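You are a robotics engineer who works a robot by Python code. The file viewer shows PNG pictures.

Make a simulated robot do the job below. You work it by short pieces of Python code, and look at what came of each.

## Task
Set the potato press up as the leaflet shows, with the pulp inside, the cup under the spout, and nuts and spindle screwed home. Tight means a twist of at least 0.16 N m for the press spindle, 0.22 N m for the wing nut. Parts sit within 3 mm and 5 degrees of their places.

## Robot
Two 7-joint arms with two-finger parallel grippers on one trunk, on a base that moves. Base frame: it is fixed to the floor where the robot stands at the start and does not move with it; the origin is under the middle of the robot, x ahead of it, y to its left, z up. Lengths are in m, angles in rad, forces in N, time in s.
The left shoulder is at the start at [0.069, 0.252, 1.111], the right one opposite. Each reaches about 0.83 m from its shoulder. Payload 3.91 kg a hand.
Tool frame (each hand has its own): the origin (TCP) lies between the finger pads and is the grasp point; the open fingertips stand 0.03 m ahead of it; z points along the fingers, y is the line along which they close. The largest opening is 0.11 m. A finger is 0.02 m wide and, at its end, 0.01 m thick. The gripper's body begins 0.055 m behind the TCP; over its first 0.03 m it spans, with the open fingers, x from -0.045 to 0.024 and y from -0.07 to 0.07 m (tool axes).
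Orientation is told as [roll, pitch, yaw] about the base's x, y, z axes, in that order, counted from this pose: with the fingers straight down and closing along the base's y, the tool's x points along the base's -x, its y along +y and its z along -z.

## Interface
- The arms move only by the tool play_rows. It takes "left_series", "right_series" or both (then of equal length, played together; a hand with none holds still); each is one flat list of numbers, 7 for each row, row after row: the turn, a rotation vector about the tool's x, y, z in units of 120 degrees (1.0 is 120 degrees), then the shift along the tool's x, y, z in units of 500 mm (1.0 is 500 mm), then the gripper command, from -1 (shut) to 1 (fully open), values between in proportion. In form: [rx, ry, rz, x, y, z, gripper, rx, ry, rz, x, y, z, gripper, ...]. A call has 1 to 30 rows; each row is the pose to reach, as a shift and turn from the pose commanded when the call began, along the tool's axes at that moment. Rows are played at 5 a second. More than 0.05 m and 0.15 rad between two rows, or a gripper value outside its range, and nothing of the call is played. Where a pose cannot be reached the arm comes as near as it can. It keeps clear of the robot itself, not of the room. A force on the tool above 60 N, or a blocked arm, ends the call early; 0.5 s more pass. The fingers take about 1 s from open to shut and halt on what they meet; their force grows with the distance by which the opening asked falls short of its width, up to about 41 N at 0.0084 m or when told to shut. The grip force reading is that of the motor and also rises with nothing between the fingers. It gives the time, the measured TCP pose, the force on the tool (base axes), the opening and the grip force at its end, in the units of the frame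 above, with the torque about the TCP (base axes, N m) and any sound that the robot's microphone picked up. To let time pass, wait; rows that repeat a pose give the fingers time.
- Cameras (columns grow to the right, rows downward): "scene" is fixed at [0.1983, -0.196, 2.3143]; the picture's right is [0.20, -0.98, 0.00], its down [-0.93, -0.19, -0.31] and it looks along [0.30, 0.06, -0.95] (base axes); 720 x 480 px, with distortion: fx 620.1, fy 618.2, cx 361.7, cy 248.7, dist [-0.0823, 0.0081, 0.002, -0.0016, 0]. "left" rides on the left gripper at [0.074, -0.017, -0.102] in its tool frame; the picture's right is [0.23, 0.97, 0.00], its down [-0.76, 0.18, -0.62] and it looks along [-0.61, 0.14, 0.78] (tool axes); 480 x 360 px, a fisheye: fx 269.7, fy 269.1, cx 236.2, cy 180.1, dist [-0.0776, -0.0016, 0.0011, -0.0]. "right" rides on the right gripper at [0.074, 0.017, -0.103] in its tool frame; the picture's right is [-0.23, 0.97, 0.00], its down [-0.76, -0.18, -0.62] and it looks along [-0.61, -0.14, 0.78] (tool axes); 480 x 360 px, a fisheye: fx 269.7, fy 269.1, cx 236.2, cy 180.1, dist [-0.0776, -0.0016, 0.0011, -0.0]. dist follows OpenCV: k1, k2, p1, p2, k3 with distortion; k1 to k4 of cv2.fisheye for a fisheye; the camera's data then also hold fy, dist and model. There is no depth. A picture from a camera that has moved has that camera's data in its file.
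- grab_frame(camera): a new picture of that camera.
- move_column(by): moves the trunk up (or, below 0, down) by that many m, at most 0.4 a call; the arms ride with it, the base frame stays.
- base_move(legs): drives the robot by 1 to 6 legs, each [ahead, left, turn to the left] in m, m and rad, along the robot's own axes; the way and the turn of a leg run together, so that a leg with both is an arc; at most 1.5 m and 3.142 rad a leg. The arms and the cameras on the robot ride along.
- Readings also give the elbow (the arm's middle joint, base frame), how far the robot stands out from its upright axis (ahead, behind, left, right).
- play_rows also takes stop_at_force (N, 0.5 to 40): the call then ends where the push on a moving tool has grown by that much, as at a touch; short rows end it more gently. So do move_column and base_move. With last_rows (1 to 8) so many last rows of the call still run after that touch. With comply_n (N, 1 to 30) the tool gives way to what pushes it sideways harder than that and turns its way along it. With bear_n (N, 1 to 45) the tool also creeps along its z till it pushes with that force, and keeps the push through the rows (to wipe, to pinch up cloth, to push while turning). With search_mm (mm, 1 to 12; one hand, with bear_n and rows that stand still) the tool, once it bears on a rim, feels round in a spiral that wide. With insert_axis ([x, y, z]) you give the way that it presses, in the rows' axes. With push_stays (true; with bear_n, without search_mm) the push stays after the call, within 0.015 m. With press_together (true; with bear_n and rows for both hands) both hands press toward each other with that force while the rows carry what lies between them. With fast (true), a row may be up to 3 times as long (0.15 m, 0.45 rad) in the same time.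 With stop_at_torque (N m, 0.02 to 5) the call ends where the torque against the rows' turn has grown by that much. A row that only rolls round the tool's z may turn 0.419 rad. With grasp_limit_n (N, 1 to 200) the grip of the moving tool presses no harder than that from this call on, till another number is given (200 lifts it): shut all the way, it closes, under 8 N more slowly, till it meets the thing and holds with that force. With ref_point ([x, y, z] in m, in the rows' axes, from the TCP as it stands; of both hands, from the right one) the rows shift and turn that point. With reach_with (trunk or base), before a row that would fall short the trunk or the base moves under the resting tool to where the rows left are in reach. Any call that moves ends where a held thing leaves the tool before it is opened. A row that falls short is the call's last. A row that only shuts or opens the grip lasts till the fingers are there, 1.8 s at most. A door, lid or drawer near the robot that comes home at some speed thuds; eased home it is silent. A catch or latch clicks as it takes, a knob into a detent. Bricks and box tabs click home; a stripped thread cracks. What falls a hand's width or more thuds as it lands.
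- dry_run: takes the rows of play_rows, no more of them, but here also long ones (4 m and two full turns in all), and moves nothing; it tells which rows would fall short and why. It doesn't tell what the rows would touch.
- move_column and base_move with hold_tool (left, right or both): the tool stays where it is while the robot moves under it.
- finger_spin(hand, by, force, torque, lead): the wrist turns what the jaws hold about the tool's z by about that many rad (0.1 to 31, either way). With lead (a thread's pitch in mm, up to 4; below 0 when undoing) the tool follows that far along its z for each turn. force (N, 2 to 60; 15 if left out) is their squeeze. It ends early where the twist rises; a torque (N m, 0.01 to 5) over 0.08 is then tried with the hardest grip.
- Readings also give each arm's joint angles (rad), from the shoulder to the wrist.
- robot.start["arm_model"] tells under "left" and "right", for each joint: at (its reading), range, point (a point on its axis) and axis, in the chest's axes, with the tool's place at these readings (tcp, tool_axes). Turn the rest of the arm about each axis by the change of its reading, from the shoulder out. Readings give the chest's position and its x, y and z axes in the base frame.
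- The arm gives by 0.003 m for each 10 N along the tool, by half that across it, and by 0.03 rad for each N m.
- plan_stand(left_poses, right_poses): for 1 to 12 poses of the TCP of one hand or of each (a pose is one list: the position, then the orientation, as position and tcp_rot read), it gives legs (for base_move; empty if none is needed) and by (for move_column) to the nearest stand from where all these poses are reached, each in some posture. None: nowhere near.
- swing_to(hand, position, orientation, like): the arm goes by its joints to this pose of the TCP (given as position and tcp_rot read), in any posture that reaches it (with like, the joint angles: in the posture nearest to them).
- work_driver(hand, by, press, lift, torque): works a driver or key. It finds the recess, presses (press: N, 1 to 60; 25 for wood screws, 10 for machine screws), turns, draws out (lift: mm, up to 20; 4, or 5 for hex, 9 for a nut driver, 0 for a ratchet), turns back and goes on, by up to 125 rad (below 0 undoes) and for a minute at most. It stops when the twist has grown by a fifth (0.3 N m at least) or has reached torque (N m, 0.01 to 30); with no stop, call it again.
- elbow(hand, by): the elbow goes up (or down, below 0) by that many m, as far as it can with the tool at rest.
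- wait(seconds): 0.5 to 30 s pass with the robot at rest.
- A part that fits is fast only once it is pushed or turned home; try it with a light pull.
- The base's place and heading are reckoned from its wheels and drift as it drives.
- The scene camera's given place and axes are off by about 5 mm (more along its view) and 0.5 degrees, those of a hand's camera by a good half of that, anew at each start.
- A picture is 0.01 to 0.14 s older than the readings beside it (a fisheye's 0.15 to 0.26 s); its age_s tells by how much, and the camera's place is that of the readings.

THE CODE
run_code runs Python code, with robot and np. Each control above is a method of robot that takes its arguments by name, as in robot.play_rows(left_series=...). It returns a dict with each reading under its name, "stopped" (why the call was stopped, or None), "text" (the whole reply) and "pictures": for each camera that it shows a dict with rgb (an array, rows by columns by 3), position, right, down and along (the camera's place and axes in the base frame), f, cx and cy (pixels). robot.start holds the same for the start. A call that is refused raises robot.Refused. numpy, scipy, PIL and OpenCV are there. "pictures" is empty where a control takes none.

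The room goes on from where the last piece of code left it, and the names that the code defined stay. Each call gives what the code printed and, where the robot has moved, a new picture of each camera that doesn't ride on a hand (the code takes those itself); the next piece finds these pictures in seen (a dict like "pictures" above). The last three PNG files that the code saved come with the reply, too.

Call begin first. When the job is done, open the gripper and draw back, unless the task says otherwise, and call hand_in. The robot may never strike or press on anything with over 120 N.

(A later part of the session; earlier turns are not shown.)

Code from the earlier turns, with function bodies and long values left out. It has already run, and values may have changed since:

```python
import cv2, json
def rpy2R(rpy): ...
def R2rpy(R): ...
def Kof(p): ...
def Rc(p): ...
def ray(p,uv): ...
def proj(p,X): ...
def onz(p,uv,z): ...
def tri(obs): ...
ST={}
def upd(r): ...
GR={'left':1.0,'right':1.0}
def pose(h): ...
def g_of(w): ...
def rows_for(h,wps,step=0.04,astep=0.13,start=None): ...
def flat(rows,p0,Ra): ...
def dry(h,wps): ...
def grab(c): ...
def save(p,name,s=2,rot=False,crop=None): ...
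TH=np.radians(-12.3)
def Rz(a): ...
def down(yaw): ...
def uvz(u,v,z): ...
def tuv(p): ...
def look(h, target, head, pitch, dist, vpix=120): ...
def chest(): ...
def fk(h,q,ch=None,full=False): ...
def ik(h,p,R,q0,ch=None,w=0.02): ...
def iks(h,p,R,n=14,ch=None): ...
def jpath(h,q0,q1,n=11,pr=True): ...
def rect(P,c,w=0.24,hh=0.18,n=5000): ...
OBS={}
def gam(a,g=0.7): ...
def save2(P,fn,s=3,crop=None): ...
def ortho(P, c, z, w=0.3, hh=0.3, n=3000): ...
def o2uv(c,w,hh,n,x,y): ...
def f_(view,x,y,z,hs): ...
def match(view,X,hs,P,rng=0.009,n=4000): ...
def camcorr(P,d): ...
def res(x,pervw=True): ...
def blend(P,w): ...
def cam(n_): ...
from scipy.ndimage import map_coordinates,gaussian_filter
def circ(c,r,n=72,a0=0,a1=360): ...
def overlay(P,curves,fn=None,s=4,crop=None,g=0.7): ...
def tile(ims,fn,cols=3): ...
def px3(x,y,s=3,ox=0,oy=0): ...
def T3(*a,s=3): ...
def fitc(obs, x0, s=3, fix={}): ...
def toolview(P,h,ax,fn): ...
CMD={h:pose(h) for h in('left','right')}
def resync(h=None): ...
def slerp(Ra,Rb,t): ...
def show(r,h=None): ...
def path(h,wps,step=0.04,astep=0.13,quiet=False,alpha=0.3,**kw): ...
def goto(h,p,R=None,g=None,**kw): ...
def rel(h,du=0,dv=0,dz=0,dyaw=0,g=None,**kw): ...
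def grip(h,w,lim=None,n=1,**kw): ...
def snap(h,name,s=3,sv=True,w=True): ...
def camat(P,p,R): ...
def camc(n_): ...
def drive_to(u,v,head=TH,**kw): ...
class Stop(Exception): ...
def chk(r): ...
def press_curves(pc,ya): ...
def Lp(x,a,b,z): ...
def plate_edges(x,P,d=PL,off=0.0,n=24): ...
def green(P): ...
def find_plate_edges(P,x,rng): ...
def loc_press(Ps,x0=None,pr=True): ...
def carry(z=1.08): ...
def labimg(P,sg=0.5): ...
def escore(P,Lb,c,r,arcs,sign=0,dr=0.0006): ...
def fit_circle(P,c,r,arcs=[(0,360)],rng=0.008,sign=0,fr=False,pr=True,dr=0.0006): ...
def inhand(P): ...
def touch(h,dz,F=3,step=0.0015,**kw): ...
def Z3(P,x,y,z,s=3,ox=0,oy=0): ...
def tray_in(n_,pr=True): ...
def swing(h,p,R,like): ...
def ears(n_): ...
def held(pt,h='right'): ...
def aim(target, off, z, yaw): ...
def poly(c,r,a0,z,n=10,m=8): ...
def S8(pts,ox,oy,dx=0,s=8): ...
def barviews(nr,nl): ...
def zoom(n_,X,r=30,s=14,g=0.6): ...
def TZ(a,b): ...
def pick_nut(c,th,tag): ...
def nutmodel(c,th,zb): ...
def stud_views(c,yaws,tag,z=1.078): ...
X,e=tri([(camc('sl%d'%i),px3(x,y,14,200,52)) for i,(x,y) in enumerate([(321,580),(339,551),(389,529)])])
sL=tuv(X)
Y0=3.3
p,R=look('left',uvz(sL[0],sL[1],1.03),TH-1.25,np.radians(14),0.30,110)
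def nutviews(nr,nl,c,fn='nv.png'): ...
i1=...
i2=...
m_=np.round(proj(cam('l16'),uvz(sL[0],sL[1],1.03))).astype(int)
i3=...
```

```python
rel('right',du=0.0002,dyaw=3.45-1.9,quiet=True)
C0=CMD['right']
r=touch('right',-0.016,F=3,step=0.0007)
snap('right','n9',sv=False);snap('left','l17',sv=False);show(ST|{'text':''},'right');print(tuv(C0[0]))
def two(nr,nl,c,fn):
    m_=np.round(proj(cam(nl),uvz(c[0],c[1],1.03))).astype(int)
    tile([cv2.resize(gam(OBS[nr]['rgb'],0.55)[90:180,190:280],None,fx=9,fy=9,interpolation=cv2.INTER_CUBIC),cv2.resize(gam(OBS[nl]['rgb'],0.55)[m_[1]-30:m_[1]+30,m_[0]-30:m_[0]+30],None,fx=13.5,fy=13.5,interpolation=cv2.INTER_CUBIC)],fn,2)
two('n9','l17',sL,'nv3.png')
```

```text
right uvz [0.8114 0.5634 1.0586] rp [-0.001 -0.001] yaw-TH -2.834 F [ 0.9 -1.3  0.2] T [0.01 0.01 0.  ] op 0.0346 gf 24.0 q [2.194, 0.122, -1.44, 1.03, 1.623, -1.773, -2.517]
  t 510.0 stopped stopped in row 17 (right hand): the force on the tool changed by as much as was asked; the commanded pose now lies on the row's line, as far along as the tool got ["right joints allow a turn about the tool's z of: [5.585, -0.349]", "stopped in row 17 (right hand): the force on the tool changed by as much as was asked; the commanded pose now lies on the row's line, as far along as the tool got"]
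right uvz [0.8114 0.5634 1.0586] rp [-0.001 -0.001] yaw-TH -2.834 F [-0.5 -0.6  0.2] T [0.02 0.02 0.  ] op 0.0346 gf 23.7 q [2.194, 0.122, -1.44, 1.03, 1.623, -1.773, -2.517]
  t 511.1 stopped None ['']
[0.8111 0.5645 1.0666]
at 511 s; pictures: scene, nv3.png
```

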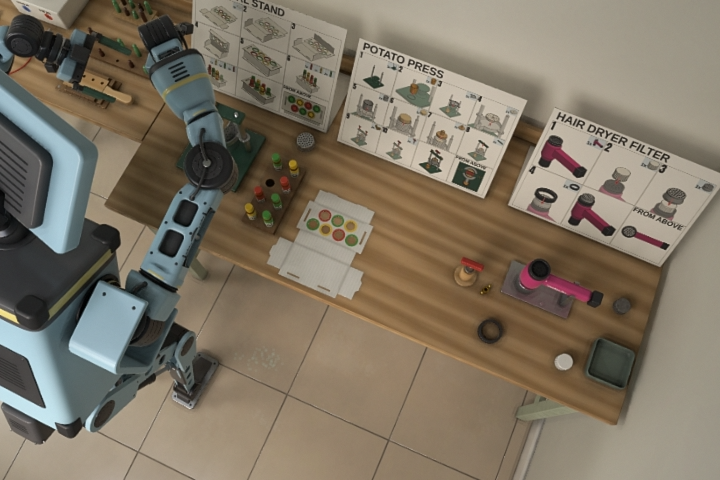

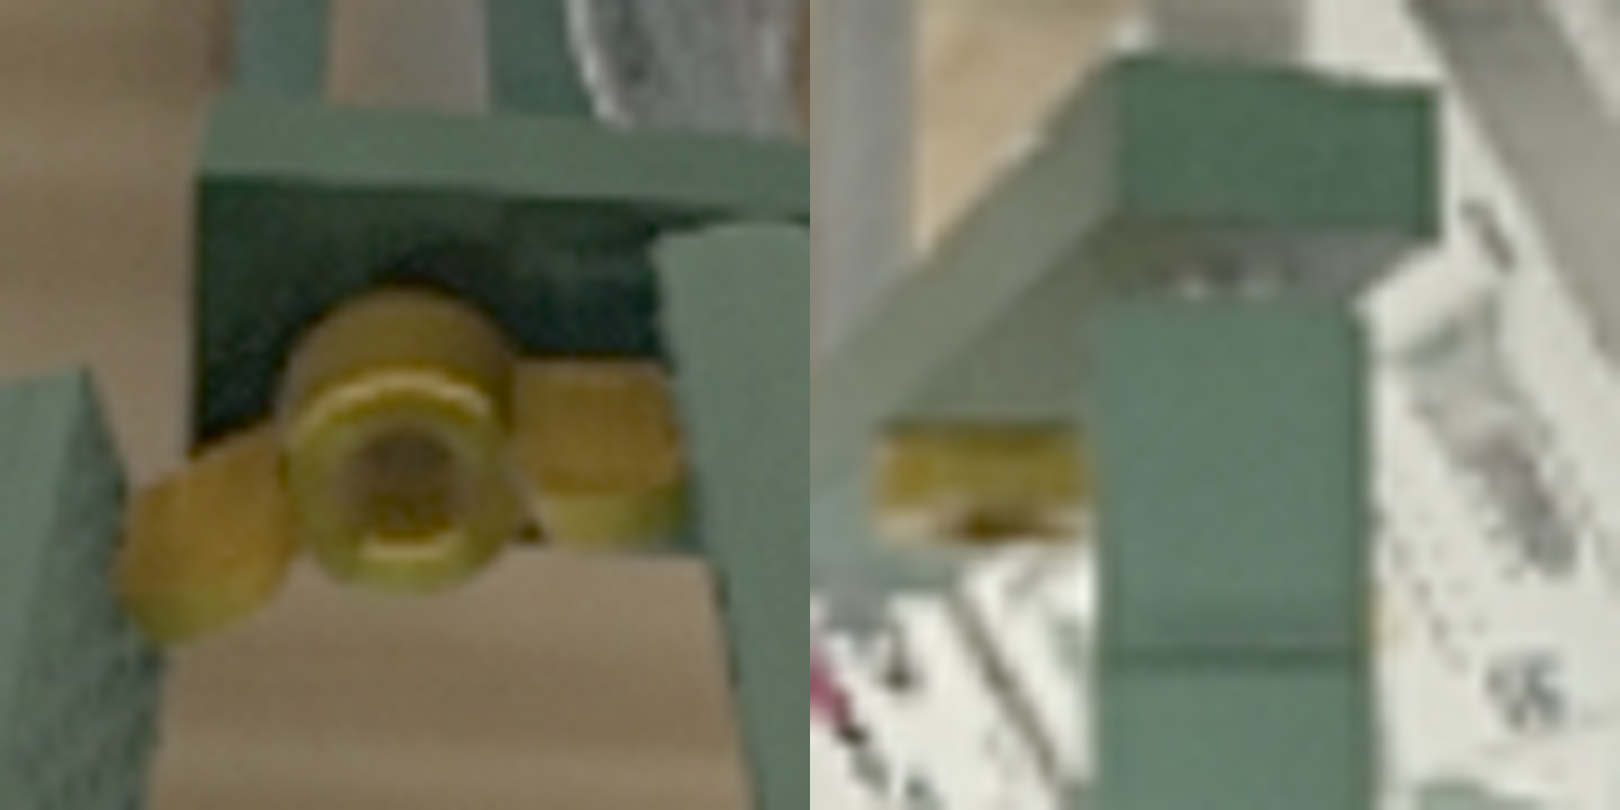

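```python
def spin(h,ang,dz=0.0,g=None,astep=0.15,quiet=False,hold=0,**kw):
    # ang>0: clockwise seen from above (about the tool's z); dz>0: down
    g=GR[h] if g is None else g
    n=max(1,int(np.ceil(abs(ang)/astep-1e-9)));assert n+hold<=30
    rows=[]
    for i in list(range(1,n+1))+[n]*hold: rows+=[0,0,float(ang*i/n/np.radians(120)),0,0,float(dz*i/n/0.5),g]
    r=upd(robot.play_rows(**{h+'_series':rows},**kw));GR[h]=g
    p,R=CMD[h]
    if r['stopped'] or 'bear_n' in kw: resync(h)
    else: CMD[h]=(p+R[:,2]*dz,R@Rz(ang))
    if not quiet or r['stopped']: show(r,h)
    return r
spin('right',0,0.0015,hold=3)
chk(spin('right',1.55,0.0003,stop_at_torque=0.15,hold=2))
snap('right','n10',sv=False);snap('left','l18',sv=False);two('n10','l18',sL,'nv1.png')
chk(spin('right',3.14,0.0006,stop_at_torque=0.15,hold=2))
snap('right','n11',sv=False);snap('left','l19',sv=False);two('n11','l19',sL,'nv2.png')
```

```text
right uvz [0.8114 0.5634 1.0586] rp [-0.001 -0.001] yaw-TH -2.834 F [ 0.3 -0.5  2.6] T [-0.02 -0.04 -0.03] op 0.0346 gf 23.8 q [2.192, 0.122, -1.438, 1.028, 1.621, -1.773, -2.517]
  t 511.9 stopped None ["right joints allow a turn about the tool's z of: [5.585, -0.349]"]
right uvz [0.8111 0.5632 1.0582] rp [-0.003  0.   ] yaw-TH 1.896 F [ 2.6 -1.1  4.5] T [-0.03  0.    0.08] op 0.0346 gf 23.9 q [2.162, 0.119, -1.381, 1.037, 1.566, -1.803, -0.956]
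  t 514.6 stopped None ["right joints allow a turn about the tool's z of: [4.014, -1.92]"]
right uvz [0.8107 0.5637 1.0559] rp [ 0.001 -0.001] yaw-TH -1.240 F [-0.1 -0.6  2.7] T [-0.01  0.01  0.02] op 0.0346 gf 24.4 q [2.075, 0.094, -1.204, 1.035, 1.401, -1.899, 2.168]
  t 520.3 stopped None ["right joints allow a turn about the tool's z of: [0.873, -5.061]"]
at 521 s; pictures: scene, nv1.png, nv2.png
```

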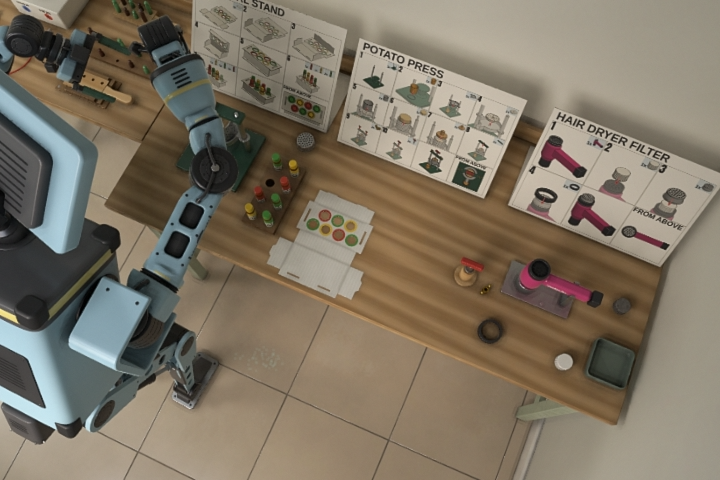

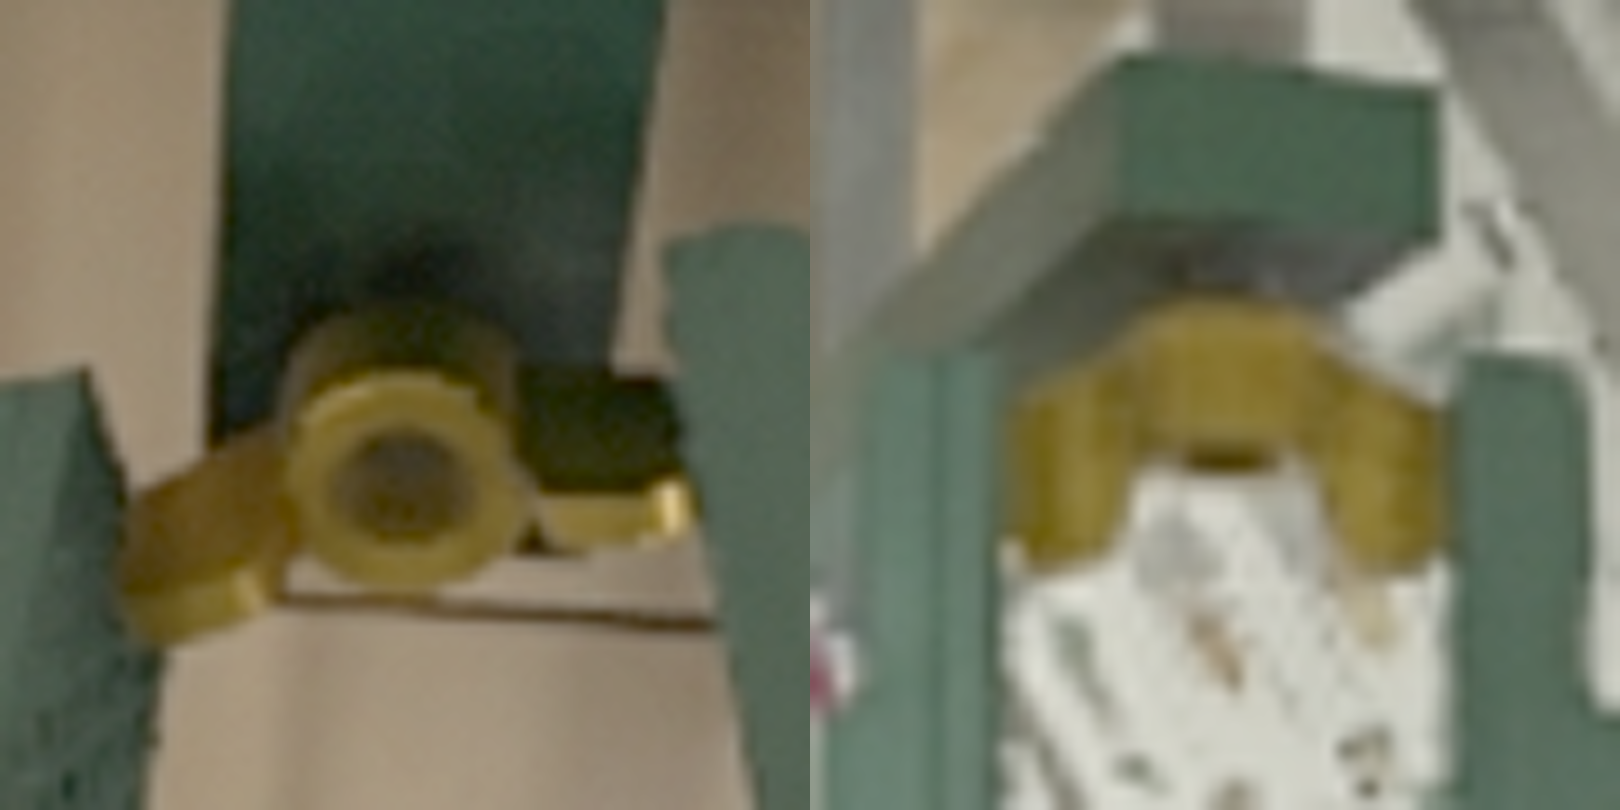

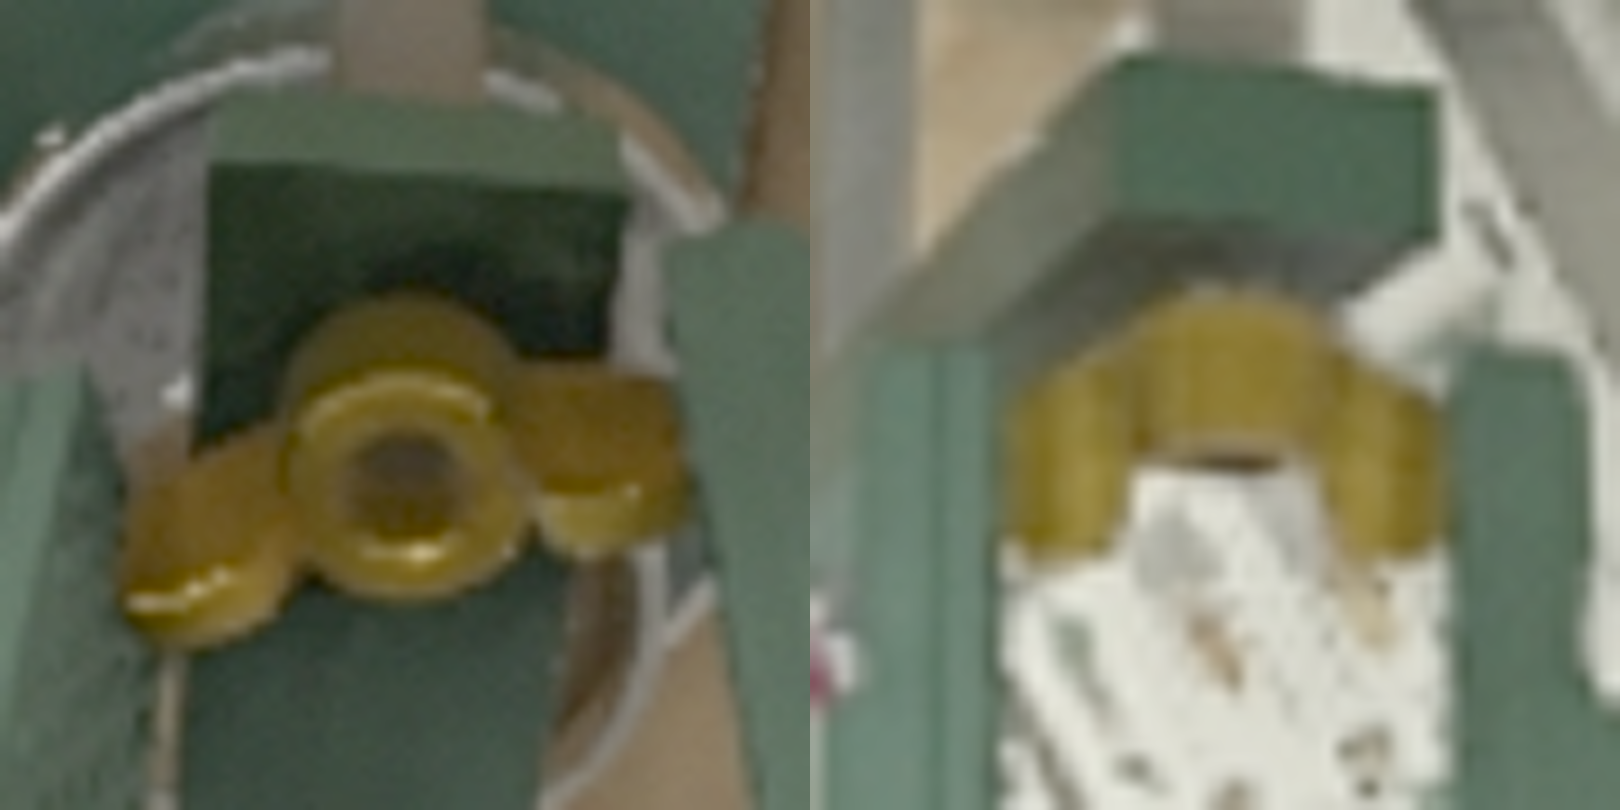

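```python
spin('right',0,-0.003,hold=4)
spin('right',0,0.0018,hold=3)
```

```text
right uvz [0.8108 0.5638 1.0559] rp [ 0.    -0.001] yaw-TH -1.238 F [-1.5 -1.1 -5.4] T [-0.01 -0.04 -0.01] op 0.0346 gf 23.8 q [2.091, 0.099, -1.234, 1.035, 1.431, -1.885, 2.169]
  t 522.4 stopped None ["right joints allow a turn about the tool's z of: [0.873, -5.061]"]
right uvz [0.8107 0.5637 1.0559] rp [ 0.001 -0.001] yaw-TH -1.238 F [-0.4  0.1 -1.2] T [ 0.01  0.   -0.04] op 0.0346 gf 24.3 q [2.1, 0.103, -1.262, 1.035, 1.454, -1.868, 2.171]
  t 523.3 stopped None ["right joints allow a turn about the tool's z of: [0.873, -5.061]"]
at 523 s; pictures: scene
```

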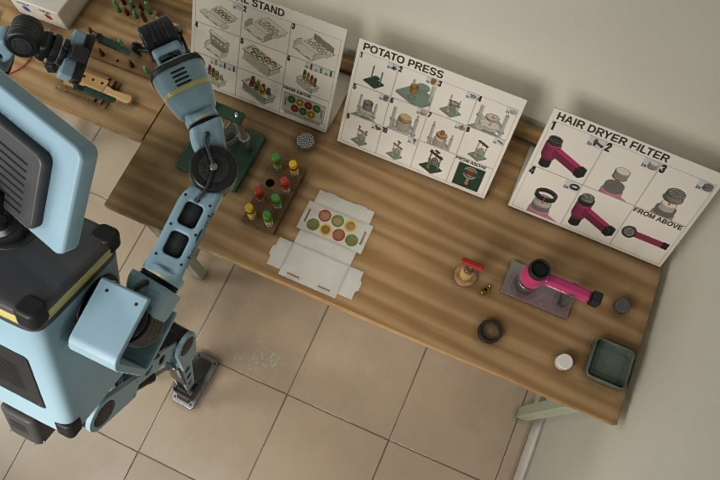

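```python
def openg(h,w):
    g=g_of(w);r=upd(robot.play_rows(**{h+'_series':[0,0,0,0,0,0,g]}));GR[h]=g;return r
def shut(h,lim):
    r=upd(robot.play_rows(**{h+'_series':[0,0,0,0,0,0,-1.]},grasp_limit_n=lim));GR[h]=-1.;return r
def line(tag,r,h='right'):
    print(tag,'z %.4f'%r[h+'_position'][2],'yaw %.2f'%(r[h+'_tcp_rot'][2]-TH),'F',tuv(np.array(r[h+'_contact_force'])).round(1),'Tz',r[h+'_torque'][2],'op',r[h+'_opening'],'gf',r[h+'_grasp_force'],'q6,7',r[h+'_joint angles'][5:],[l for l in r['text'].split('\n') if 'sound' in l or 'heard' in l])
def stroke(back,fwd,lead,w=0.047,wmin=0.032,astep=0.15,tq=0.12,lim=25):
    openg('right',w)
    chk(spin('right',-back,0,astep=0.4,quiet=True))
    r=shut('right',lim)
    if r['right_opening']<wmin: line('bad grip',r);raise Stop('grip')
    r=spin('right',fwd,lead*fwd/(2*np.pi),astep=astep,stop_at_torque=tq,hold=2,quiet=True);line('stroke',r)
    return r
def nut_h(n_,c):
    P=cam(n_);a=P['rgb'].astype(float);Y=(a[...,0]+a[...,1])/2-a[...,2];Y=Y/(a.sum(2)/3+10)
    zs=np.arange(1.010,1.055,0.0001);o=tuv(P['position']);d=np.array([o[0]-c[0],o[1]-c[1]]);d/=np.linalg.norm(d)
    uv=proj(P,np.array([uvz(c[0]+0.008*d[0],c[1]+0.008*d[1],z) for z in zs]));v=map_coordinates(gaussian_filter(Y,0.5),uv[:,::-1].T,order=1)
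    k=np.where(v>0.5*v.max())[0];return zs[k[0]].round(4),zs[k[-1]].round(4)
print(nut_h('l18',sL),nut_h('l19',sL))
chk(stroke(np.pi,2.54,0.0013))
for i in range(4):
    chk(stroke(np.pi,np.pi,0.0013))
snap('right','n12',sv=False);snap('left','l20',sv=False);two('n12','l20',sL,'nv1.png');print(nut_h('l20',sL))
```

```text
(np.float64(1.0222), np.float64(1.0373)) (np.float64(1.0225), np.float64(1.0358))
stroke z 1.0555 yaw -0.64 F [ 0.5 -0.4 -0.1] Tz 0.02 op 0.035 gf 24.0 q6,7 [-1.848, 1.573] []
stroke z 1.0564 yaw -0.64 F [ 0.3  0.5 -0.1] Tz 0.01 op 0.0355 gf 24.2 q6,7 [-1.833, 1.578] []
stroke z 1.0536 yaw -0.64 F [-1.6 -3.1 -1.6] Tz 0.0 op 0.035 gf 24.6 q6,7 [-1.822, 1.581] []
stroke z 1.0545 yaw -0.64 F [-3.4 -0.7  0. ] Tz 0.02 op 0.035 gf 21.5 q6,7 [-1.838, 1.58] []
stroke z 1.0543 yaw -0.65 F [1.  0.9 2.9] Tz 0.03 op 0.0352 gf 21.3 q6,7 [-1.852, 1.581] []
(np.float64(1.0187), np.float64(1.0338))
at 566 s; pictures: scene, nv1.png
```

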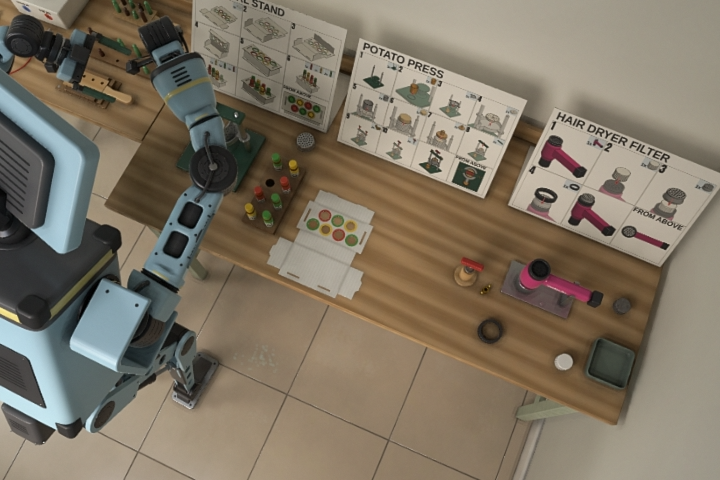

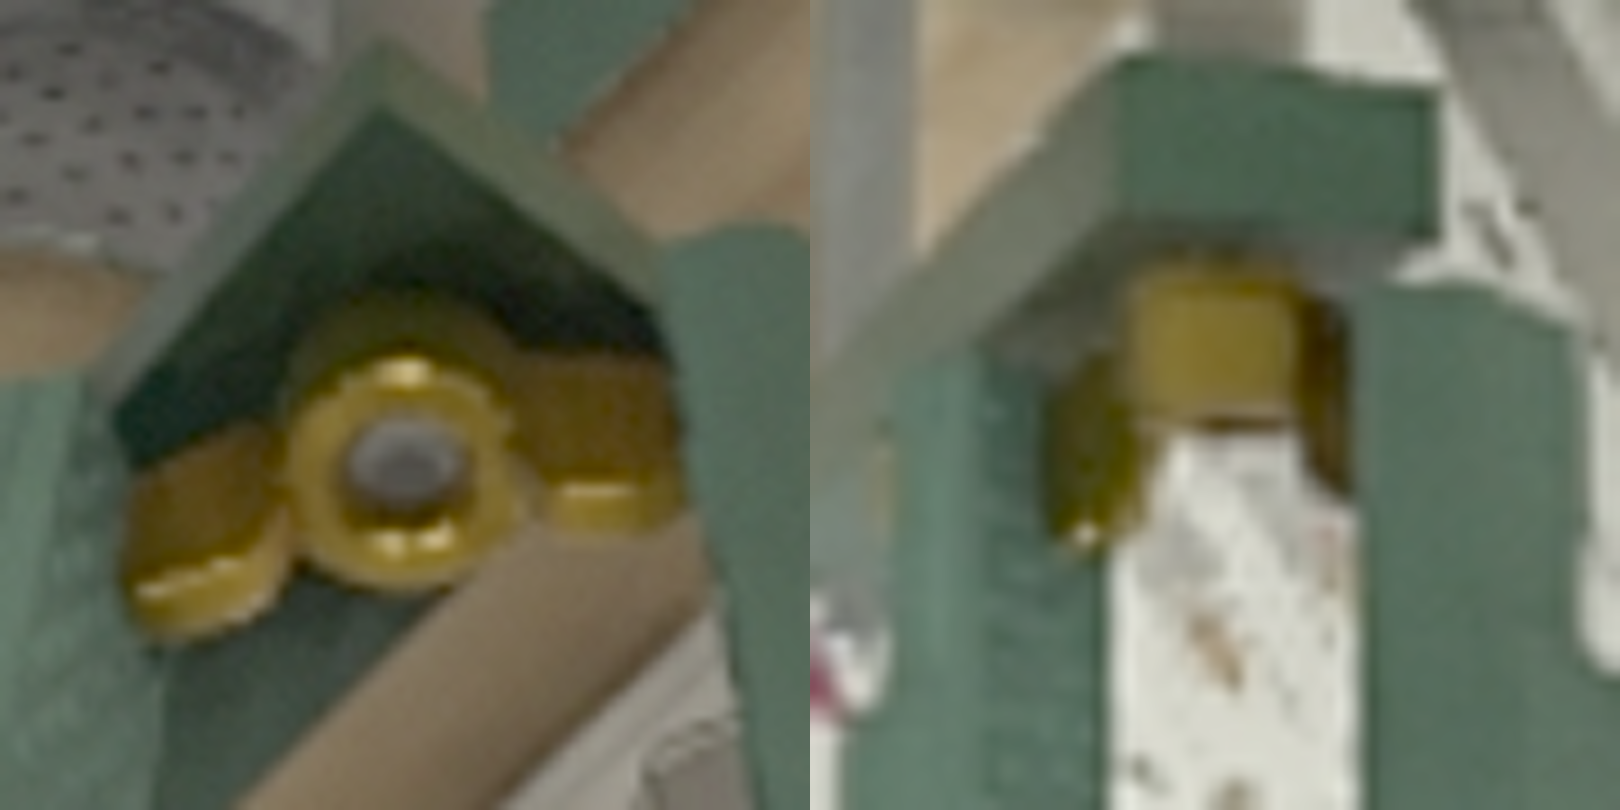

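```python
print(sL, {k:ST[k] for k in ST if k.startswith('right')})
for i in range(2):
    r=stroke(np.pi,np.pi,0.0013,astep=0.115,tq=0.10)
    snap('left','nl%d'%i,sv=False)
    print(nut_h('nl%d'%i,sL))
    if r['stopped']: break
snap('right','nr',sv=False)
two('nr','nl%d'%i,sL,'a.png')
```

```text
[0.8109 0.5637 1.0266] {'right_position': [0.9126, 0.3779, 1.0543], 'right_tcp_rot': [0.0, 0.0, -0.86], 'right_contact_force': [2.4, -0.2, 3.2], 'right_torque': [-0.01, -0.01, 0.03], 'right_opening': 0.0352, 'right_grasp_force': 21.4, 'right_joint angles': [2.129, 0.108, -1.297, 1.035, 1.491, -1.852, 1.581], 'right_elbow': [0.6719, 0.2067, 1.1624], "right joints allow a turn about the tool's z of": [1.396, -4.538], 'right hand out of reach, approached as far as the arm can': 'row 2 (row 2: the arm is stretched; short by 0.025 m and 0.035 rad)', 'right_mean force': [1.1, -0.48, 3.42]}
stroke z 1.0539 yaw -0.64 F [-0.8  0.1  0.8] Tz 0.01 op 0.0348 gf 24.2 q6,7 [-1.841, 1.581] []
(np.float64(1.0183), np.float64(1.0338))
right uvz [0.8102 0.5638 1.0525] rp [ 0.001 -0.001] yaw-TH 0.300 F [-0.7 -0.8 -0.1] T [ 0.    0.   -0.11] op 0.035 gf 21.0 q [2.121, 0.115, -1.319, 1.042, 1.501, -1.833, 0.639]
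  t 585.3 stopped stopped in row 21 (right hand): the torque grew by the amount asked; the commanded pose is now the measured one ["right joints allow a turn about the tool's z of: [2.269, -3.491]", 'stopped in row 21 (right hand): the torque grew by the amount asked; the commanded pose is now the measured one']
stroke z 1.0525 yaw 0.30 F [-0.7 -0.8 -0.1] Tz -0.11 op 0.035 gf 21.0 q6,7 [-1.833, 0.639] []
(np.float64(1.01), np.float64(1.0512))
at 586 s; pictures: scene, a.png
```

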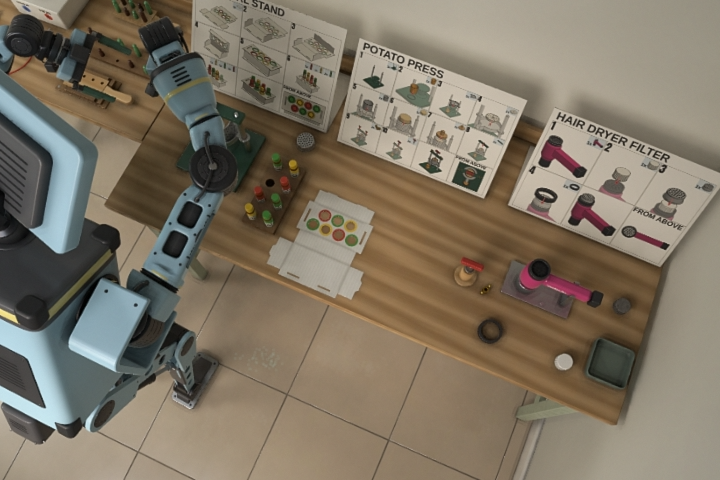

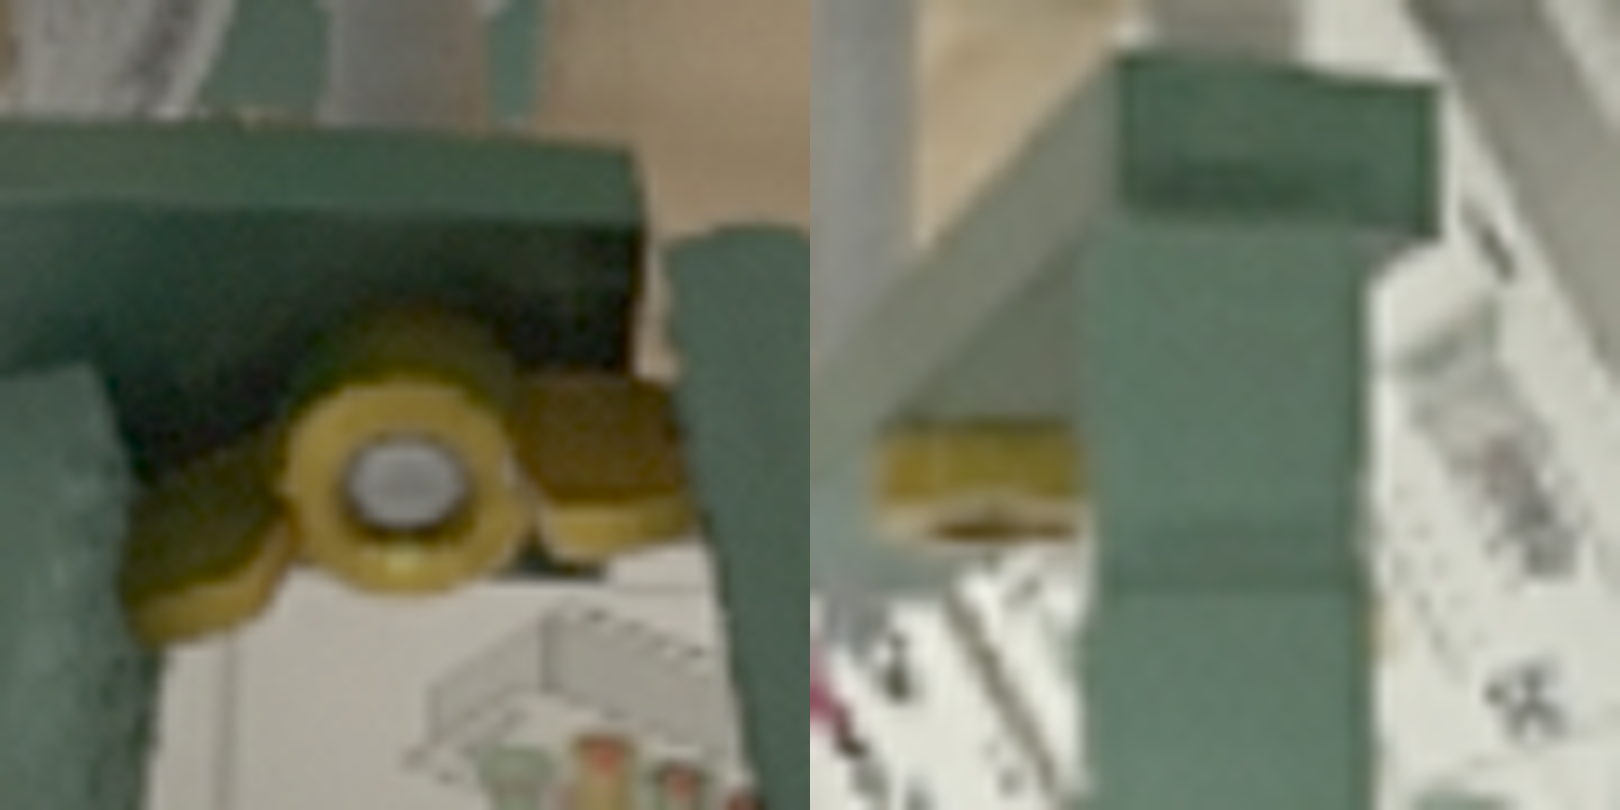

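```python
r=shut('right',40);line('shut',r)
for i in range(14):
    r=spin('right',0.03,0,astep=0.03,hold=2,quiet=True);line('t',r)
    if r['stopped'] or abs(r['right_torque'][2])>=0.31: break
print(r['text'])
```

```text
shut z 1.0525 yaw 0.30 F [-0.1 -0.   0.4] Tz 0.01 op 0.035 gf 40.0 q6,7 [-1.833, 0.637] []
t z 1.0525 yaw 0.28 F [-0.2 -0.9  0.4] Tz 0.09 op 0.035 gf 40.0 q6,7 [-1.834, 0.661] []
t z 1.0525 yaw 0.25 F [ 0.8 -0.1  0.4] Tz 0.12 op 0.035 gf 39.9 q6,7 [-1.834, 0.695] []
t z 1.0525 yaw 0.22 F [-0.3 -0.2 -0.8] Tz 0.14 op 0.035 gf 39.8 q6,7 [-1.836, 0.721] []
t z 1.0525 yaw 0.19 F [-0.  -3.3 -0.1] Tz 0.13 op 0.035 gf 39.7 q6,7 [-1.836, 0.75] []
t z 1.0525 yaw 0.15 F [ 2.  -3.1  0.2] Tz 0.14 op 0.035 gf 40.1 q6,7 [-1.838, 0.787] []
t z 1.0525 yaw 0.13 F [-0.4 -0.9  0.5] Tz 0.09 op 0.035 gf 39.8 q6,7 [-1.838, 0.81] []
t z 1.0525 yaw 0.10 F [ 2.2 -2.9 -1. ] Tz 0.12 op 0.035 gf 40.1 q6,7 [-1.84, 0.843] []
t z 1.0525 yaw 0.07 F [4.5 0.9 0.2] Tz 0.13 op 0.035 gf 39.6 q6,7 [-1.841, 0.876] []
t z 1.0525 yaw 0.04 F [4.  0.9 0. ] Tz 0.16 op 0.035 gf 39.7 q6,7 [-1.841, 0.901] []
t z 1.0525 yaw 0.01 F [ 3.7  1.1 -0.6] Tz 0.14 op 0.035 gf 39.6 q6,7 [-1.843, 0.934] []
t z 1.0525 yaw -0.02 F [3.4 0.6 0. ] Tz 0.16 op 0.035 gf 40.4 q6,7 [-1.845, 0.963] []
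t z 1.0525 yaw -0.05 F [ 2.4  1.3 -0.3] Tz 0.17 op 0.035 gf 39.6 q6,7 [-1.845, 0.995] []
t z 1.0525 yaw -0.08 F [ 0.5 -0.4  0.1] Tz 0.15 op 0.035 gf 39.7 q6,7 [-1.847, 1.018] []
t z 1.0525 yaw -0.11 F [ 1.6  0.5 -0.6] Tz 0.11 op 0.035 gf 39.7 q6,7 [-1.847, 1.052] []
time_s: 596.7
left_position: [0.8937, 0.5385, 1.1006]
left_tcp_rot: [0.282, -0.875, -1.827]
left_contact_force: [0.6, -0.7, -0.1]
left_mean force: [0.4, -0.15, -0.15]
left_torque: [0.04, 0.0, -0.02]
left_opening: 0.1099
left_grasp_force: 0.0
left_joint angles: [2.077, 0.848, -1.354, 1.796, 1.943, -0.935, -0.599]
left_elbow: [0.7334, 0.9506, 1.1461]
right_position: [0.9117, 0.3784, 1.0525]
right_tcp_rot: [-0.002, -0.003, -0.327]
right_contact_force: [1.7, 0.1, -0.6]
right_mean force: [3.51, 0.57, 0.27]
right_torque: [-0.03, 0.06, 0.11]
right_opening: 0.035
right_grasp_force: 39.7
right_joint angles: [2.11, 0.112, -1.295, 1.044, 1.48, -1.847, 1.052]
right_elbow: [0.67, 0.2037, 1.1608]
right joints allow a turn about the tool's z of: [1.92, -4.014]
trunk travel left (down, up): [-0.396, 0.118]
robot x, y, heading: [0.3384, 0.5416, -0.205]
stands out: [0.651, 0.292, 0.555, 0.337]
chest position: [0.3801, 0.5304, 1.1404]
chest axes: [[0.871, -0.1793, -0.4574], [0.2016, 0.9795, -0.0001], [0.4481, -0.0921, 0.8892]]
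at 597 s; pictures: scene
```

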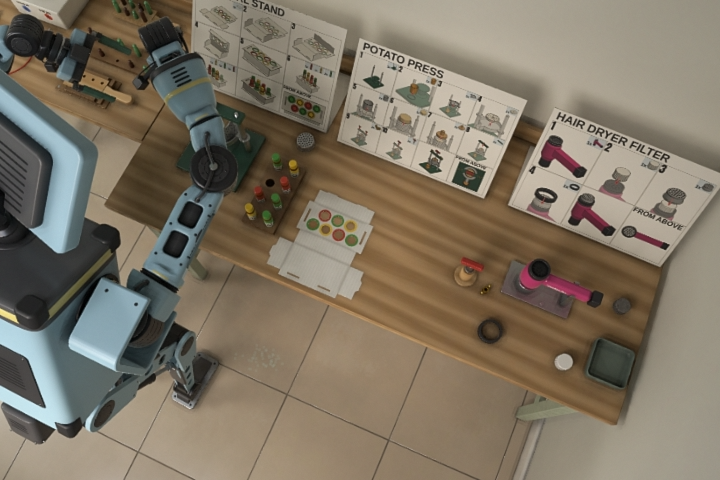

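```python
snap('right','nr2',sv=False);snap('left','nl2',sv=False)
tile([cv2.resize(gam(OBS[n]['rgb'],0.6),None,fx=2,fy=2,interpolation=cv2.INTER_CUBIC) for n in ['nr','nr2','nl1','nl2']],'a.png',2)
two('nr2','nl2',sL,'b.png')
```

```text
at 598 s; pictures: scene, a.png, b.png
```

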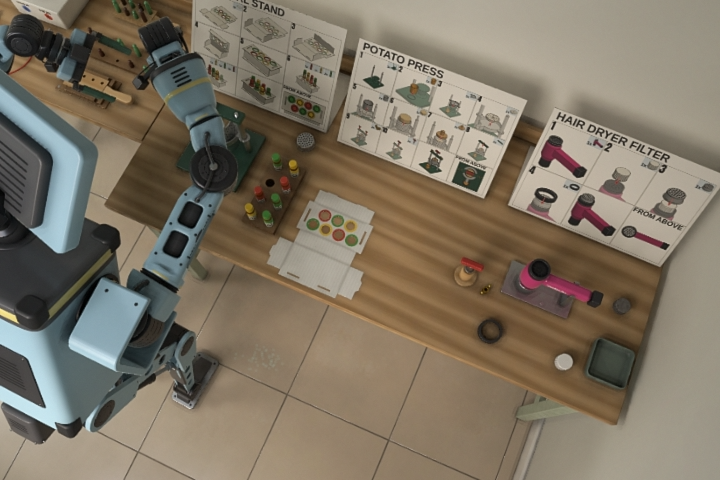

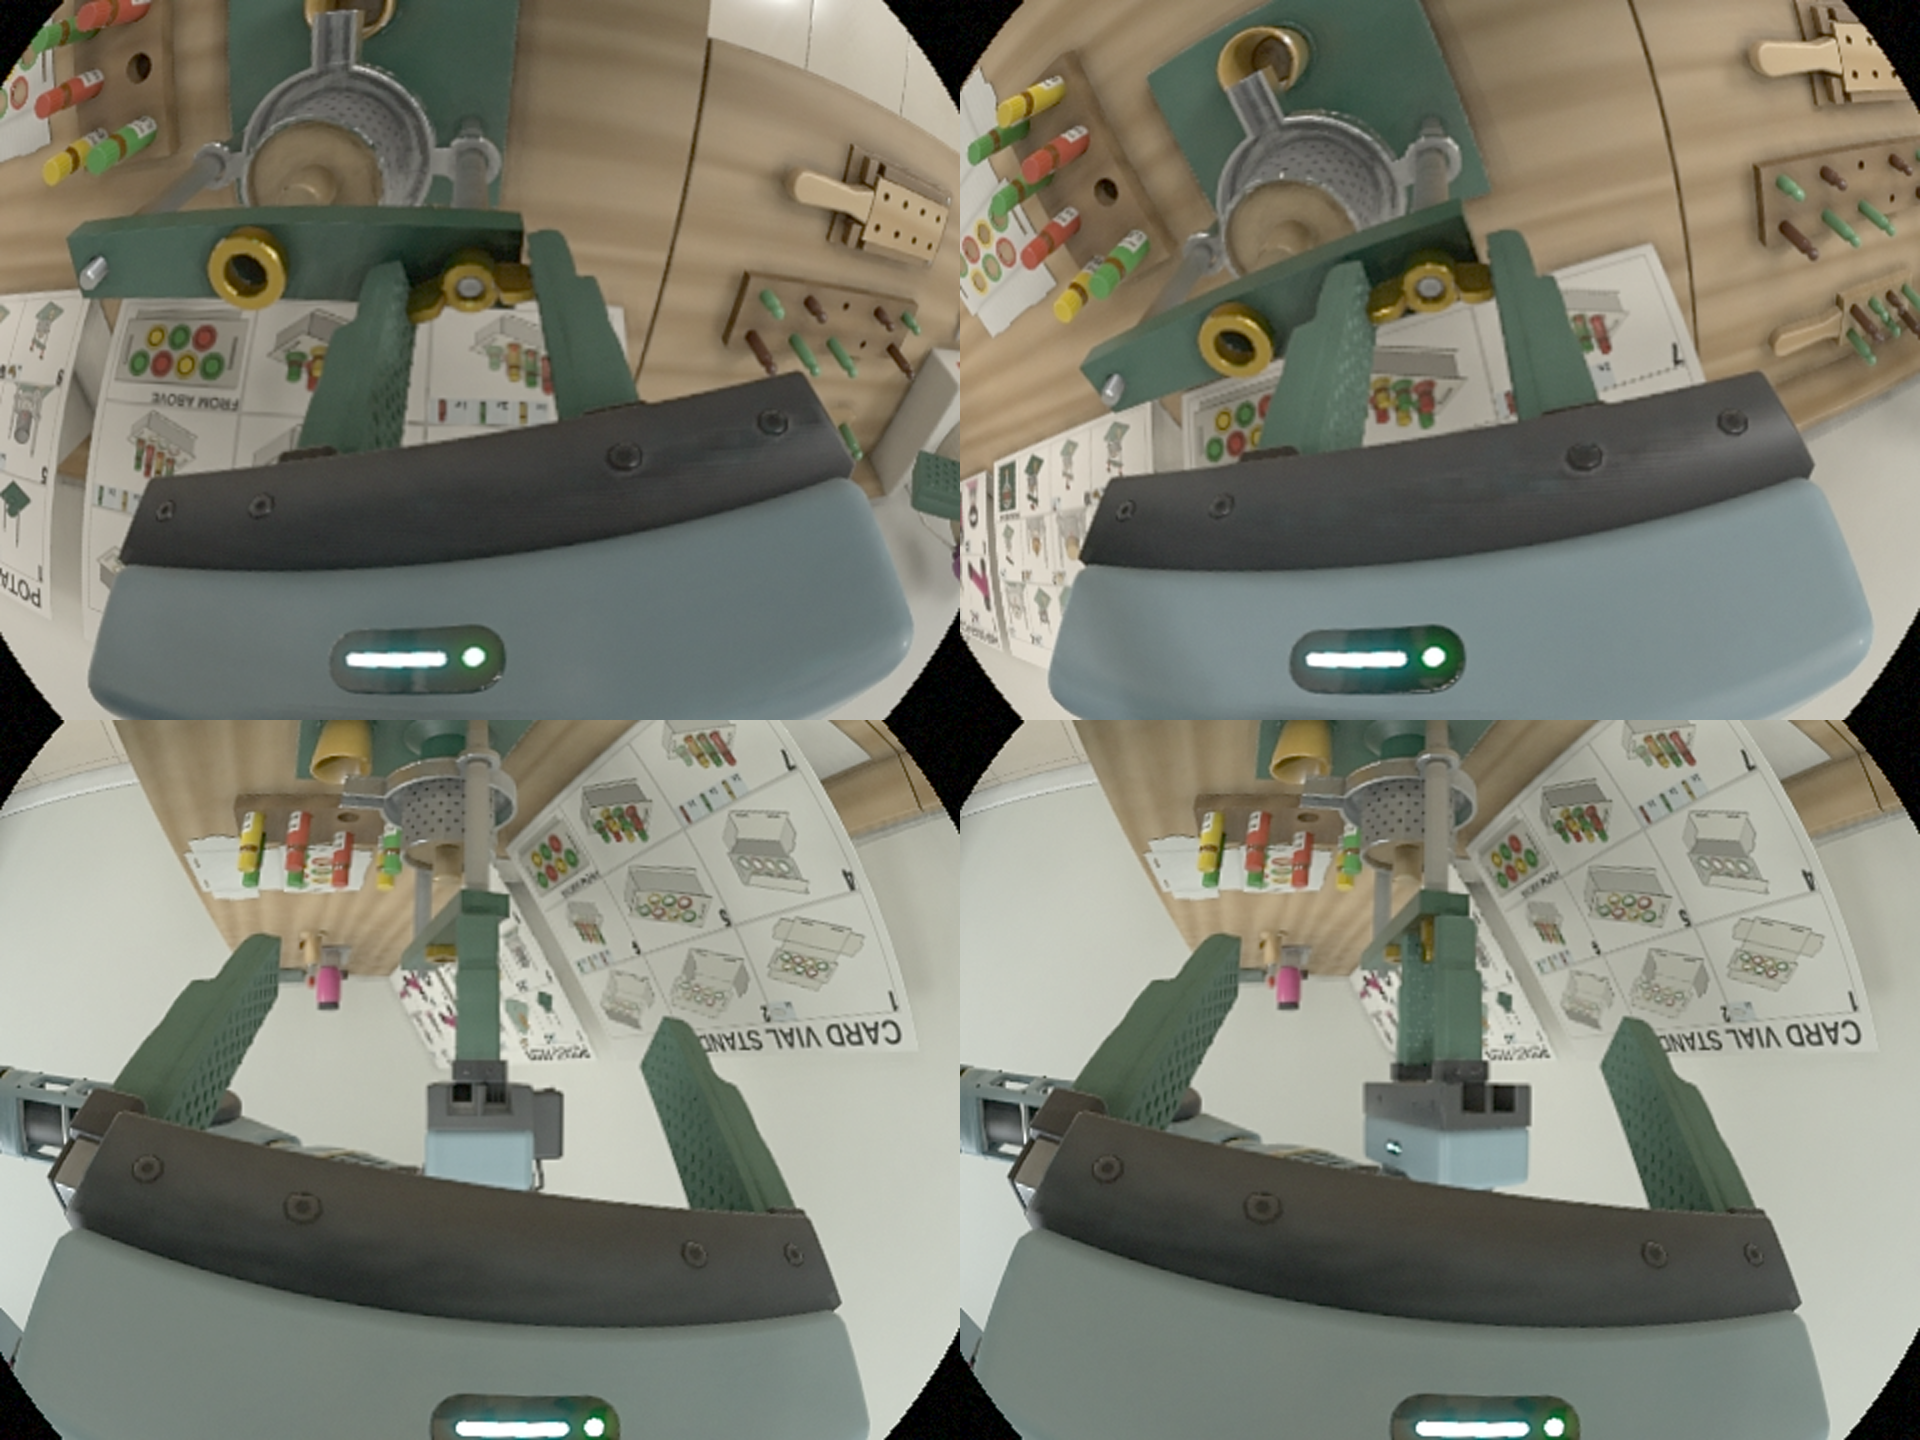

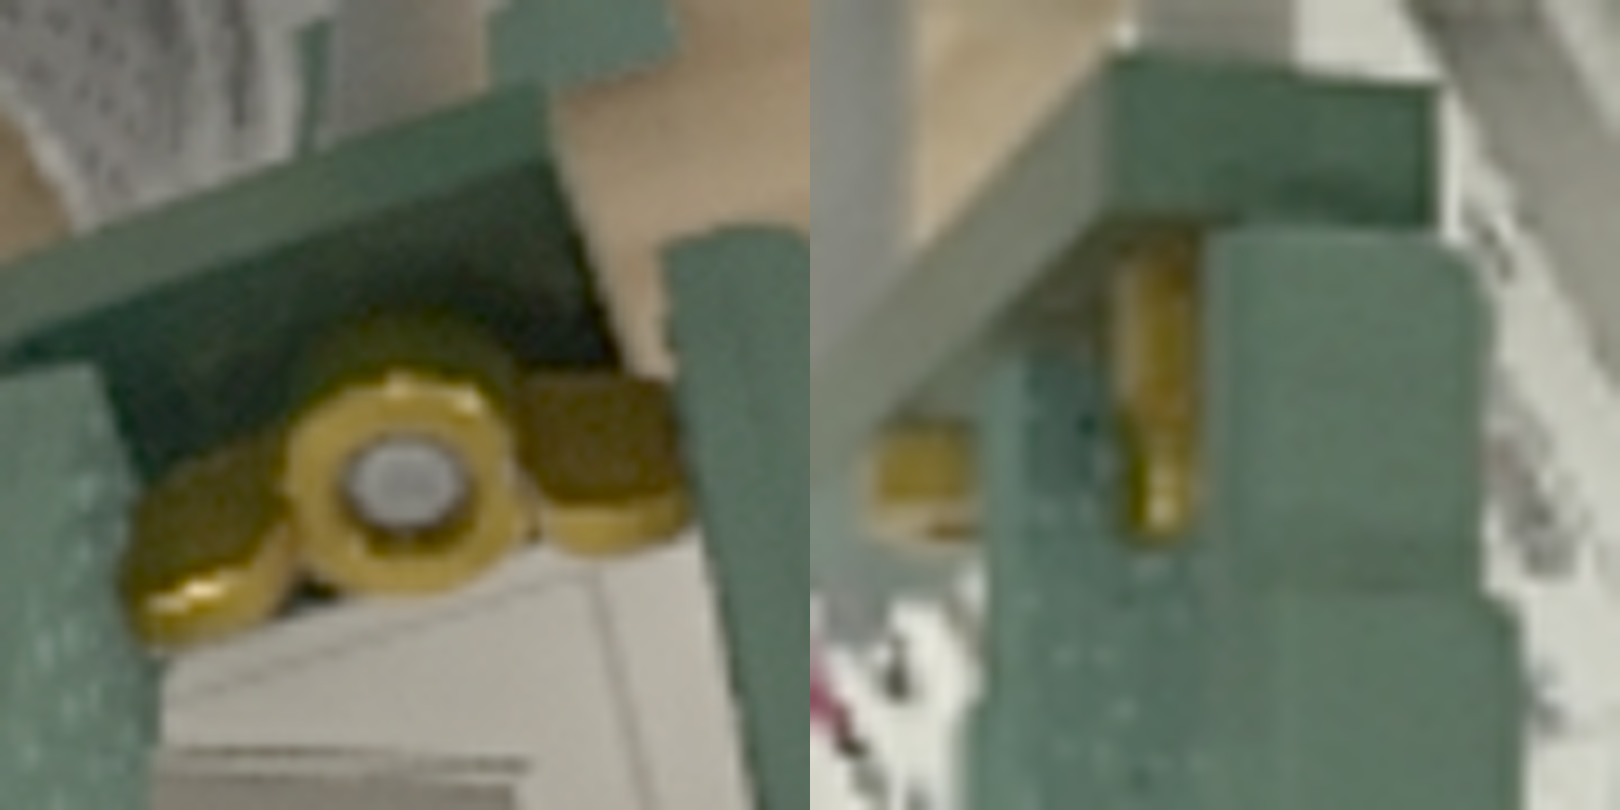

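```python
print([ (k,np.round(tuv(OBS[k]['tp']),4)) for k in OBS if OBS[k]['hand']=='left'][-10:])
ks=[k for k in OBS if OBS[k]['hand']=='left'][-8:]
def shift(a,b,box):
    x0,y0,x1,y1=box
    A=cv2.cvtColor(OBS[a]['rgb'],cv2.COLOR_RGB2GRAY).astype(np.float32);B=cv2.cvtColor(OBS[b]['rgb'],cv2.COLOR_RGB2GRAY).astype(np.float32)
    A=cv2.resize(A,None,fx=6,fy=6,interpolation=cv2.INTER_CUBIC);B=cv2.resize(B,None,fx=6,fy=6,interpolation=cv2.INTER_CUBIC)
    T=A[y0*6:y1*6,x0*6:x1*6];m=6*6
    ya=max(0,y0*6-m);xa=max(0,x0*6-m)
    S=B[ya:y1*6+m,xa:x1*6+m];res=cv2.matchTemplate(S,T,cv2.TM_CCOEFF_NORMED);j,i=np.unravel_index(res.argmax(),res.shape)
    return round((i+xa-x0*6)/6,2),round((j+ya-y0*6)/6,2),round(float(res.max()),2)
for k in ks:
    print(k,'cup',shift('nl2',k,(150,6,190,34)),'post',shift('nl2',k,(228,12,260,45)),'basket',shift('nl2',k,(195,30,228,60)),'vial',shift('nl2',k,(115,42,155,85)),'leaf',shift('nl2',k,(320,70,360,110)))
```

```text
[('l14', array([0.7495, 0.6639, 1.1284])), ('l15', array([0.7572, 0.7172, 1.0994])), ('l16', array([0.7572, 0.7172, 1.0995])), ('l17', array([0.7572, 0.7172, 1.0996])), ('l18', array([0.757 , 0.717 , 1.0996])), ('l19', array([0.7571, 0.7172, 1.0996])), ('l20', array([0.757 , 0.7168, 1.0994])), ('nl0', array([0.7568, 0.717 , 1.1004])), ('nl1', array([0.7581, 0.7163, 1.1008])), ('nl2', array([0.7585, 0.7165, 1.1006]))]
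l16 cup (np.float64(0.17), np.float64(0.83), 0.98) post (np.float64(0.33), np.float64(0.83), 0.97) basket (np.float64(0.17), np.float64(1.0), 0.97) vial (np.float64(0.17), np.float64(0.67), 0.99) leaf (np.float64(0.17), np.float64(0.83), 0.96)
l17 cup (np.float64(0.0), np.float64(0.83), 0.98) post (np.float64(0.17), np.float64(0.83), 0.97) basket (np.float64(0.17), np.float64(0.83), 0.97) vial (np.float64(0.17), np.float64(0.5), 0.99) leaf (np.float64(0.17), np.float64(0.83), 0.96)
l18 cup (np.float64(0.17), np.float64(0.83), 0.98) post (np.float64(0.33), np.float64(0.83), 0.96) basket (np.float64(0.33), np.float64(0.83), 0.97) vial (np.float64(0.17), np.float64(0.5), 0.99) leaf (np.float64(0.33), np.float64(0.83), 0.95)
l19 cup (np.float64(0.17), np.float64(0.83), 0.98) post (np.float64(0.33), np.float64(0.83), 0.97) basket (np.float64(0.33), np.float64(0.83), 0.97) vial (np.float64(0.17), np.float64(0.5), 0.99) leaf (np.float64(0.17), np.float64(0.83), 0.96)
l20 cup (np.float64(0.17), np.float64(0.83), 0.97) post (np.float64(0.33), np.float64(0.83), 0.97) basket (np.float64(0.33), np.float64(0.83), 0.97) vial (np.float64(0.17), np.float64(0.5), 0.99) leaf (np.float64(0.17), np.float64(0.83), 0.95)
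nl0 cup (np.float64(0.17), np.float64(0.83), 0.98) post (np.float64(0.33), np.float64(0.83), 0.98) basket (np.float64(0.17), np.float64(0.83), 0.97) vial (np.float64(0.17), np.float64(0.67), 0.99) leaf (np.float64(0.17), np.float64(0.83), 0.96)
nl1 cup (np.float64(0.17), np.float64(-0.17), 0.99) post (np.float64(0.17), np.float64(0.0), 0.95) basket (np.float64(0.17), np.float64(0.0), 0.98) vial (np.float64(0.17), np.float64(0.0), 1.0) leaf (np.float64(0.17), np.float64(0.0), 0.99)
nl2 cup (np.float64(0.0), np.float64(0.0), 1.0) post (np.float64(0.0), np.float64(0.0), 1.0) basket (np.float64(0.0), np.float64(0.0), 1.0) vial (np.float64(0.0), np.float64(0.0), 1.0) leaf (np.float64(0.0), np.float64(0.0), 1.0)
at 598 s; pictures: none, as the robot has not moved
```

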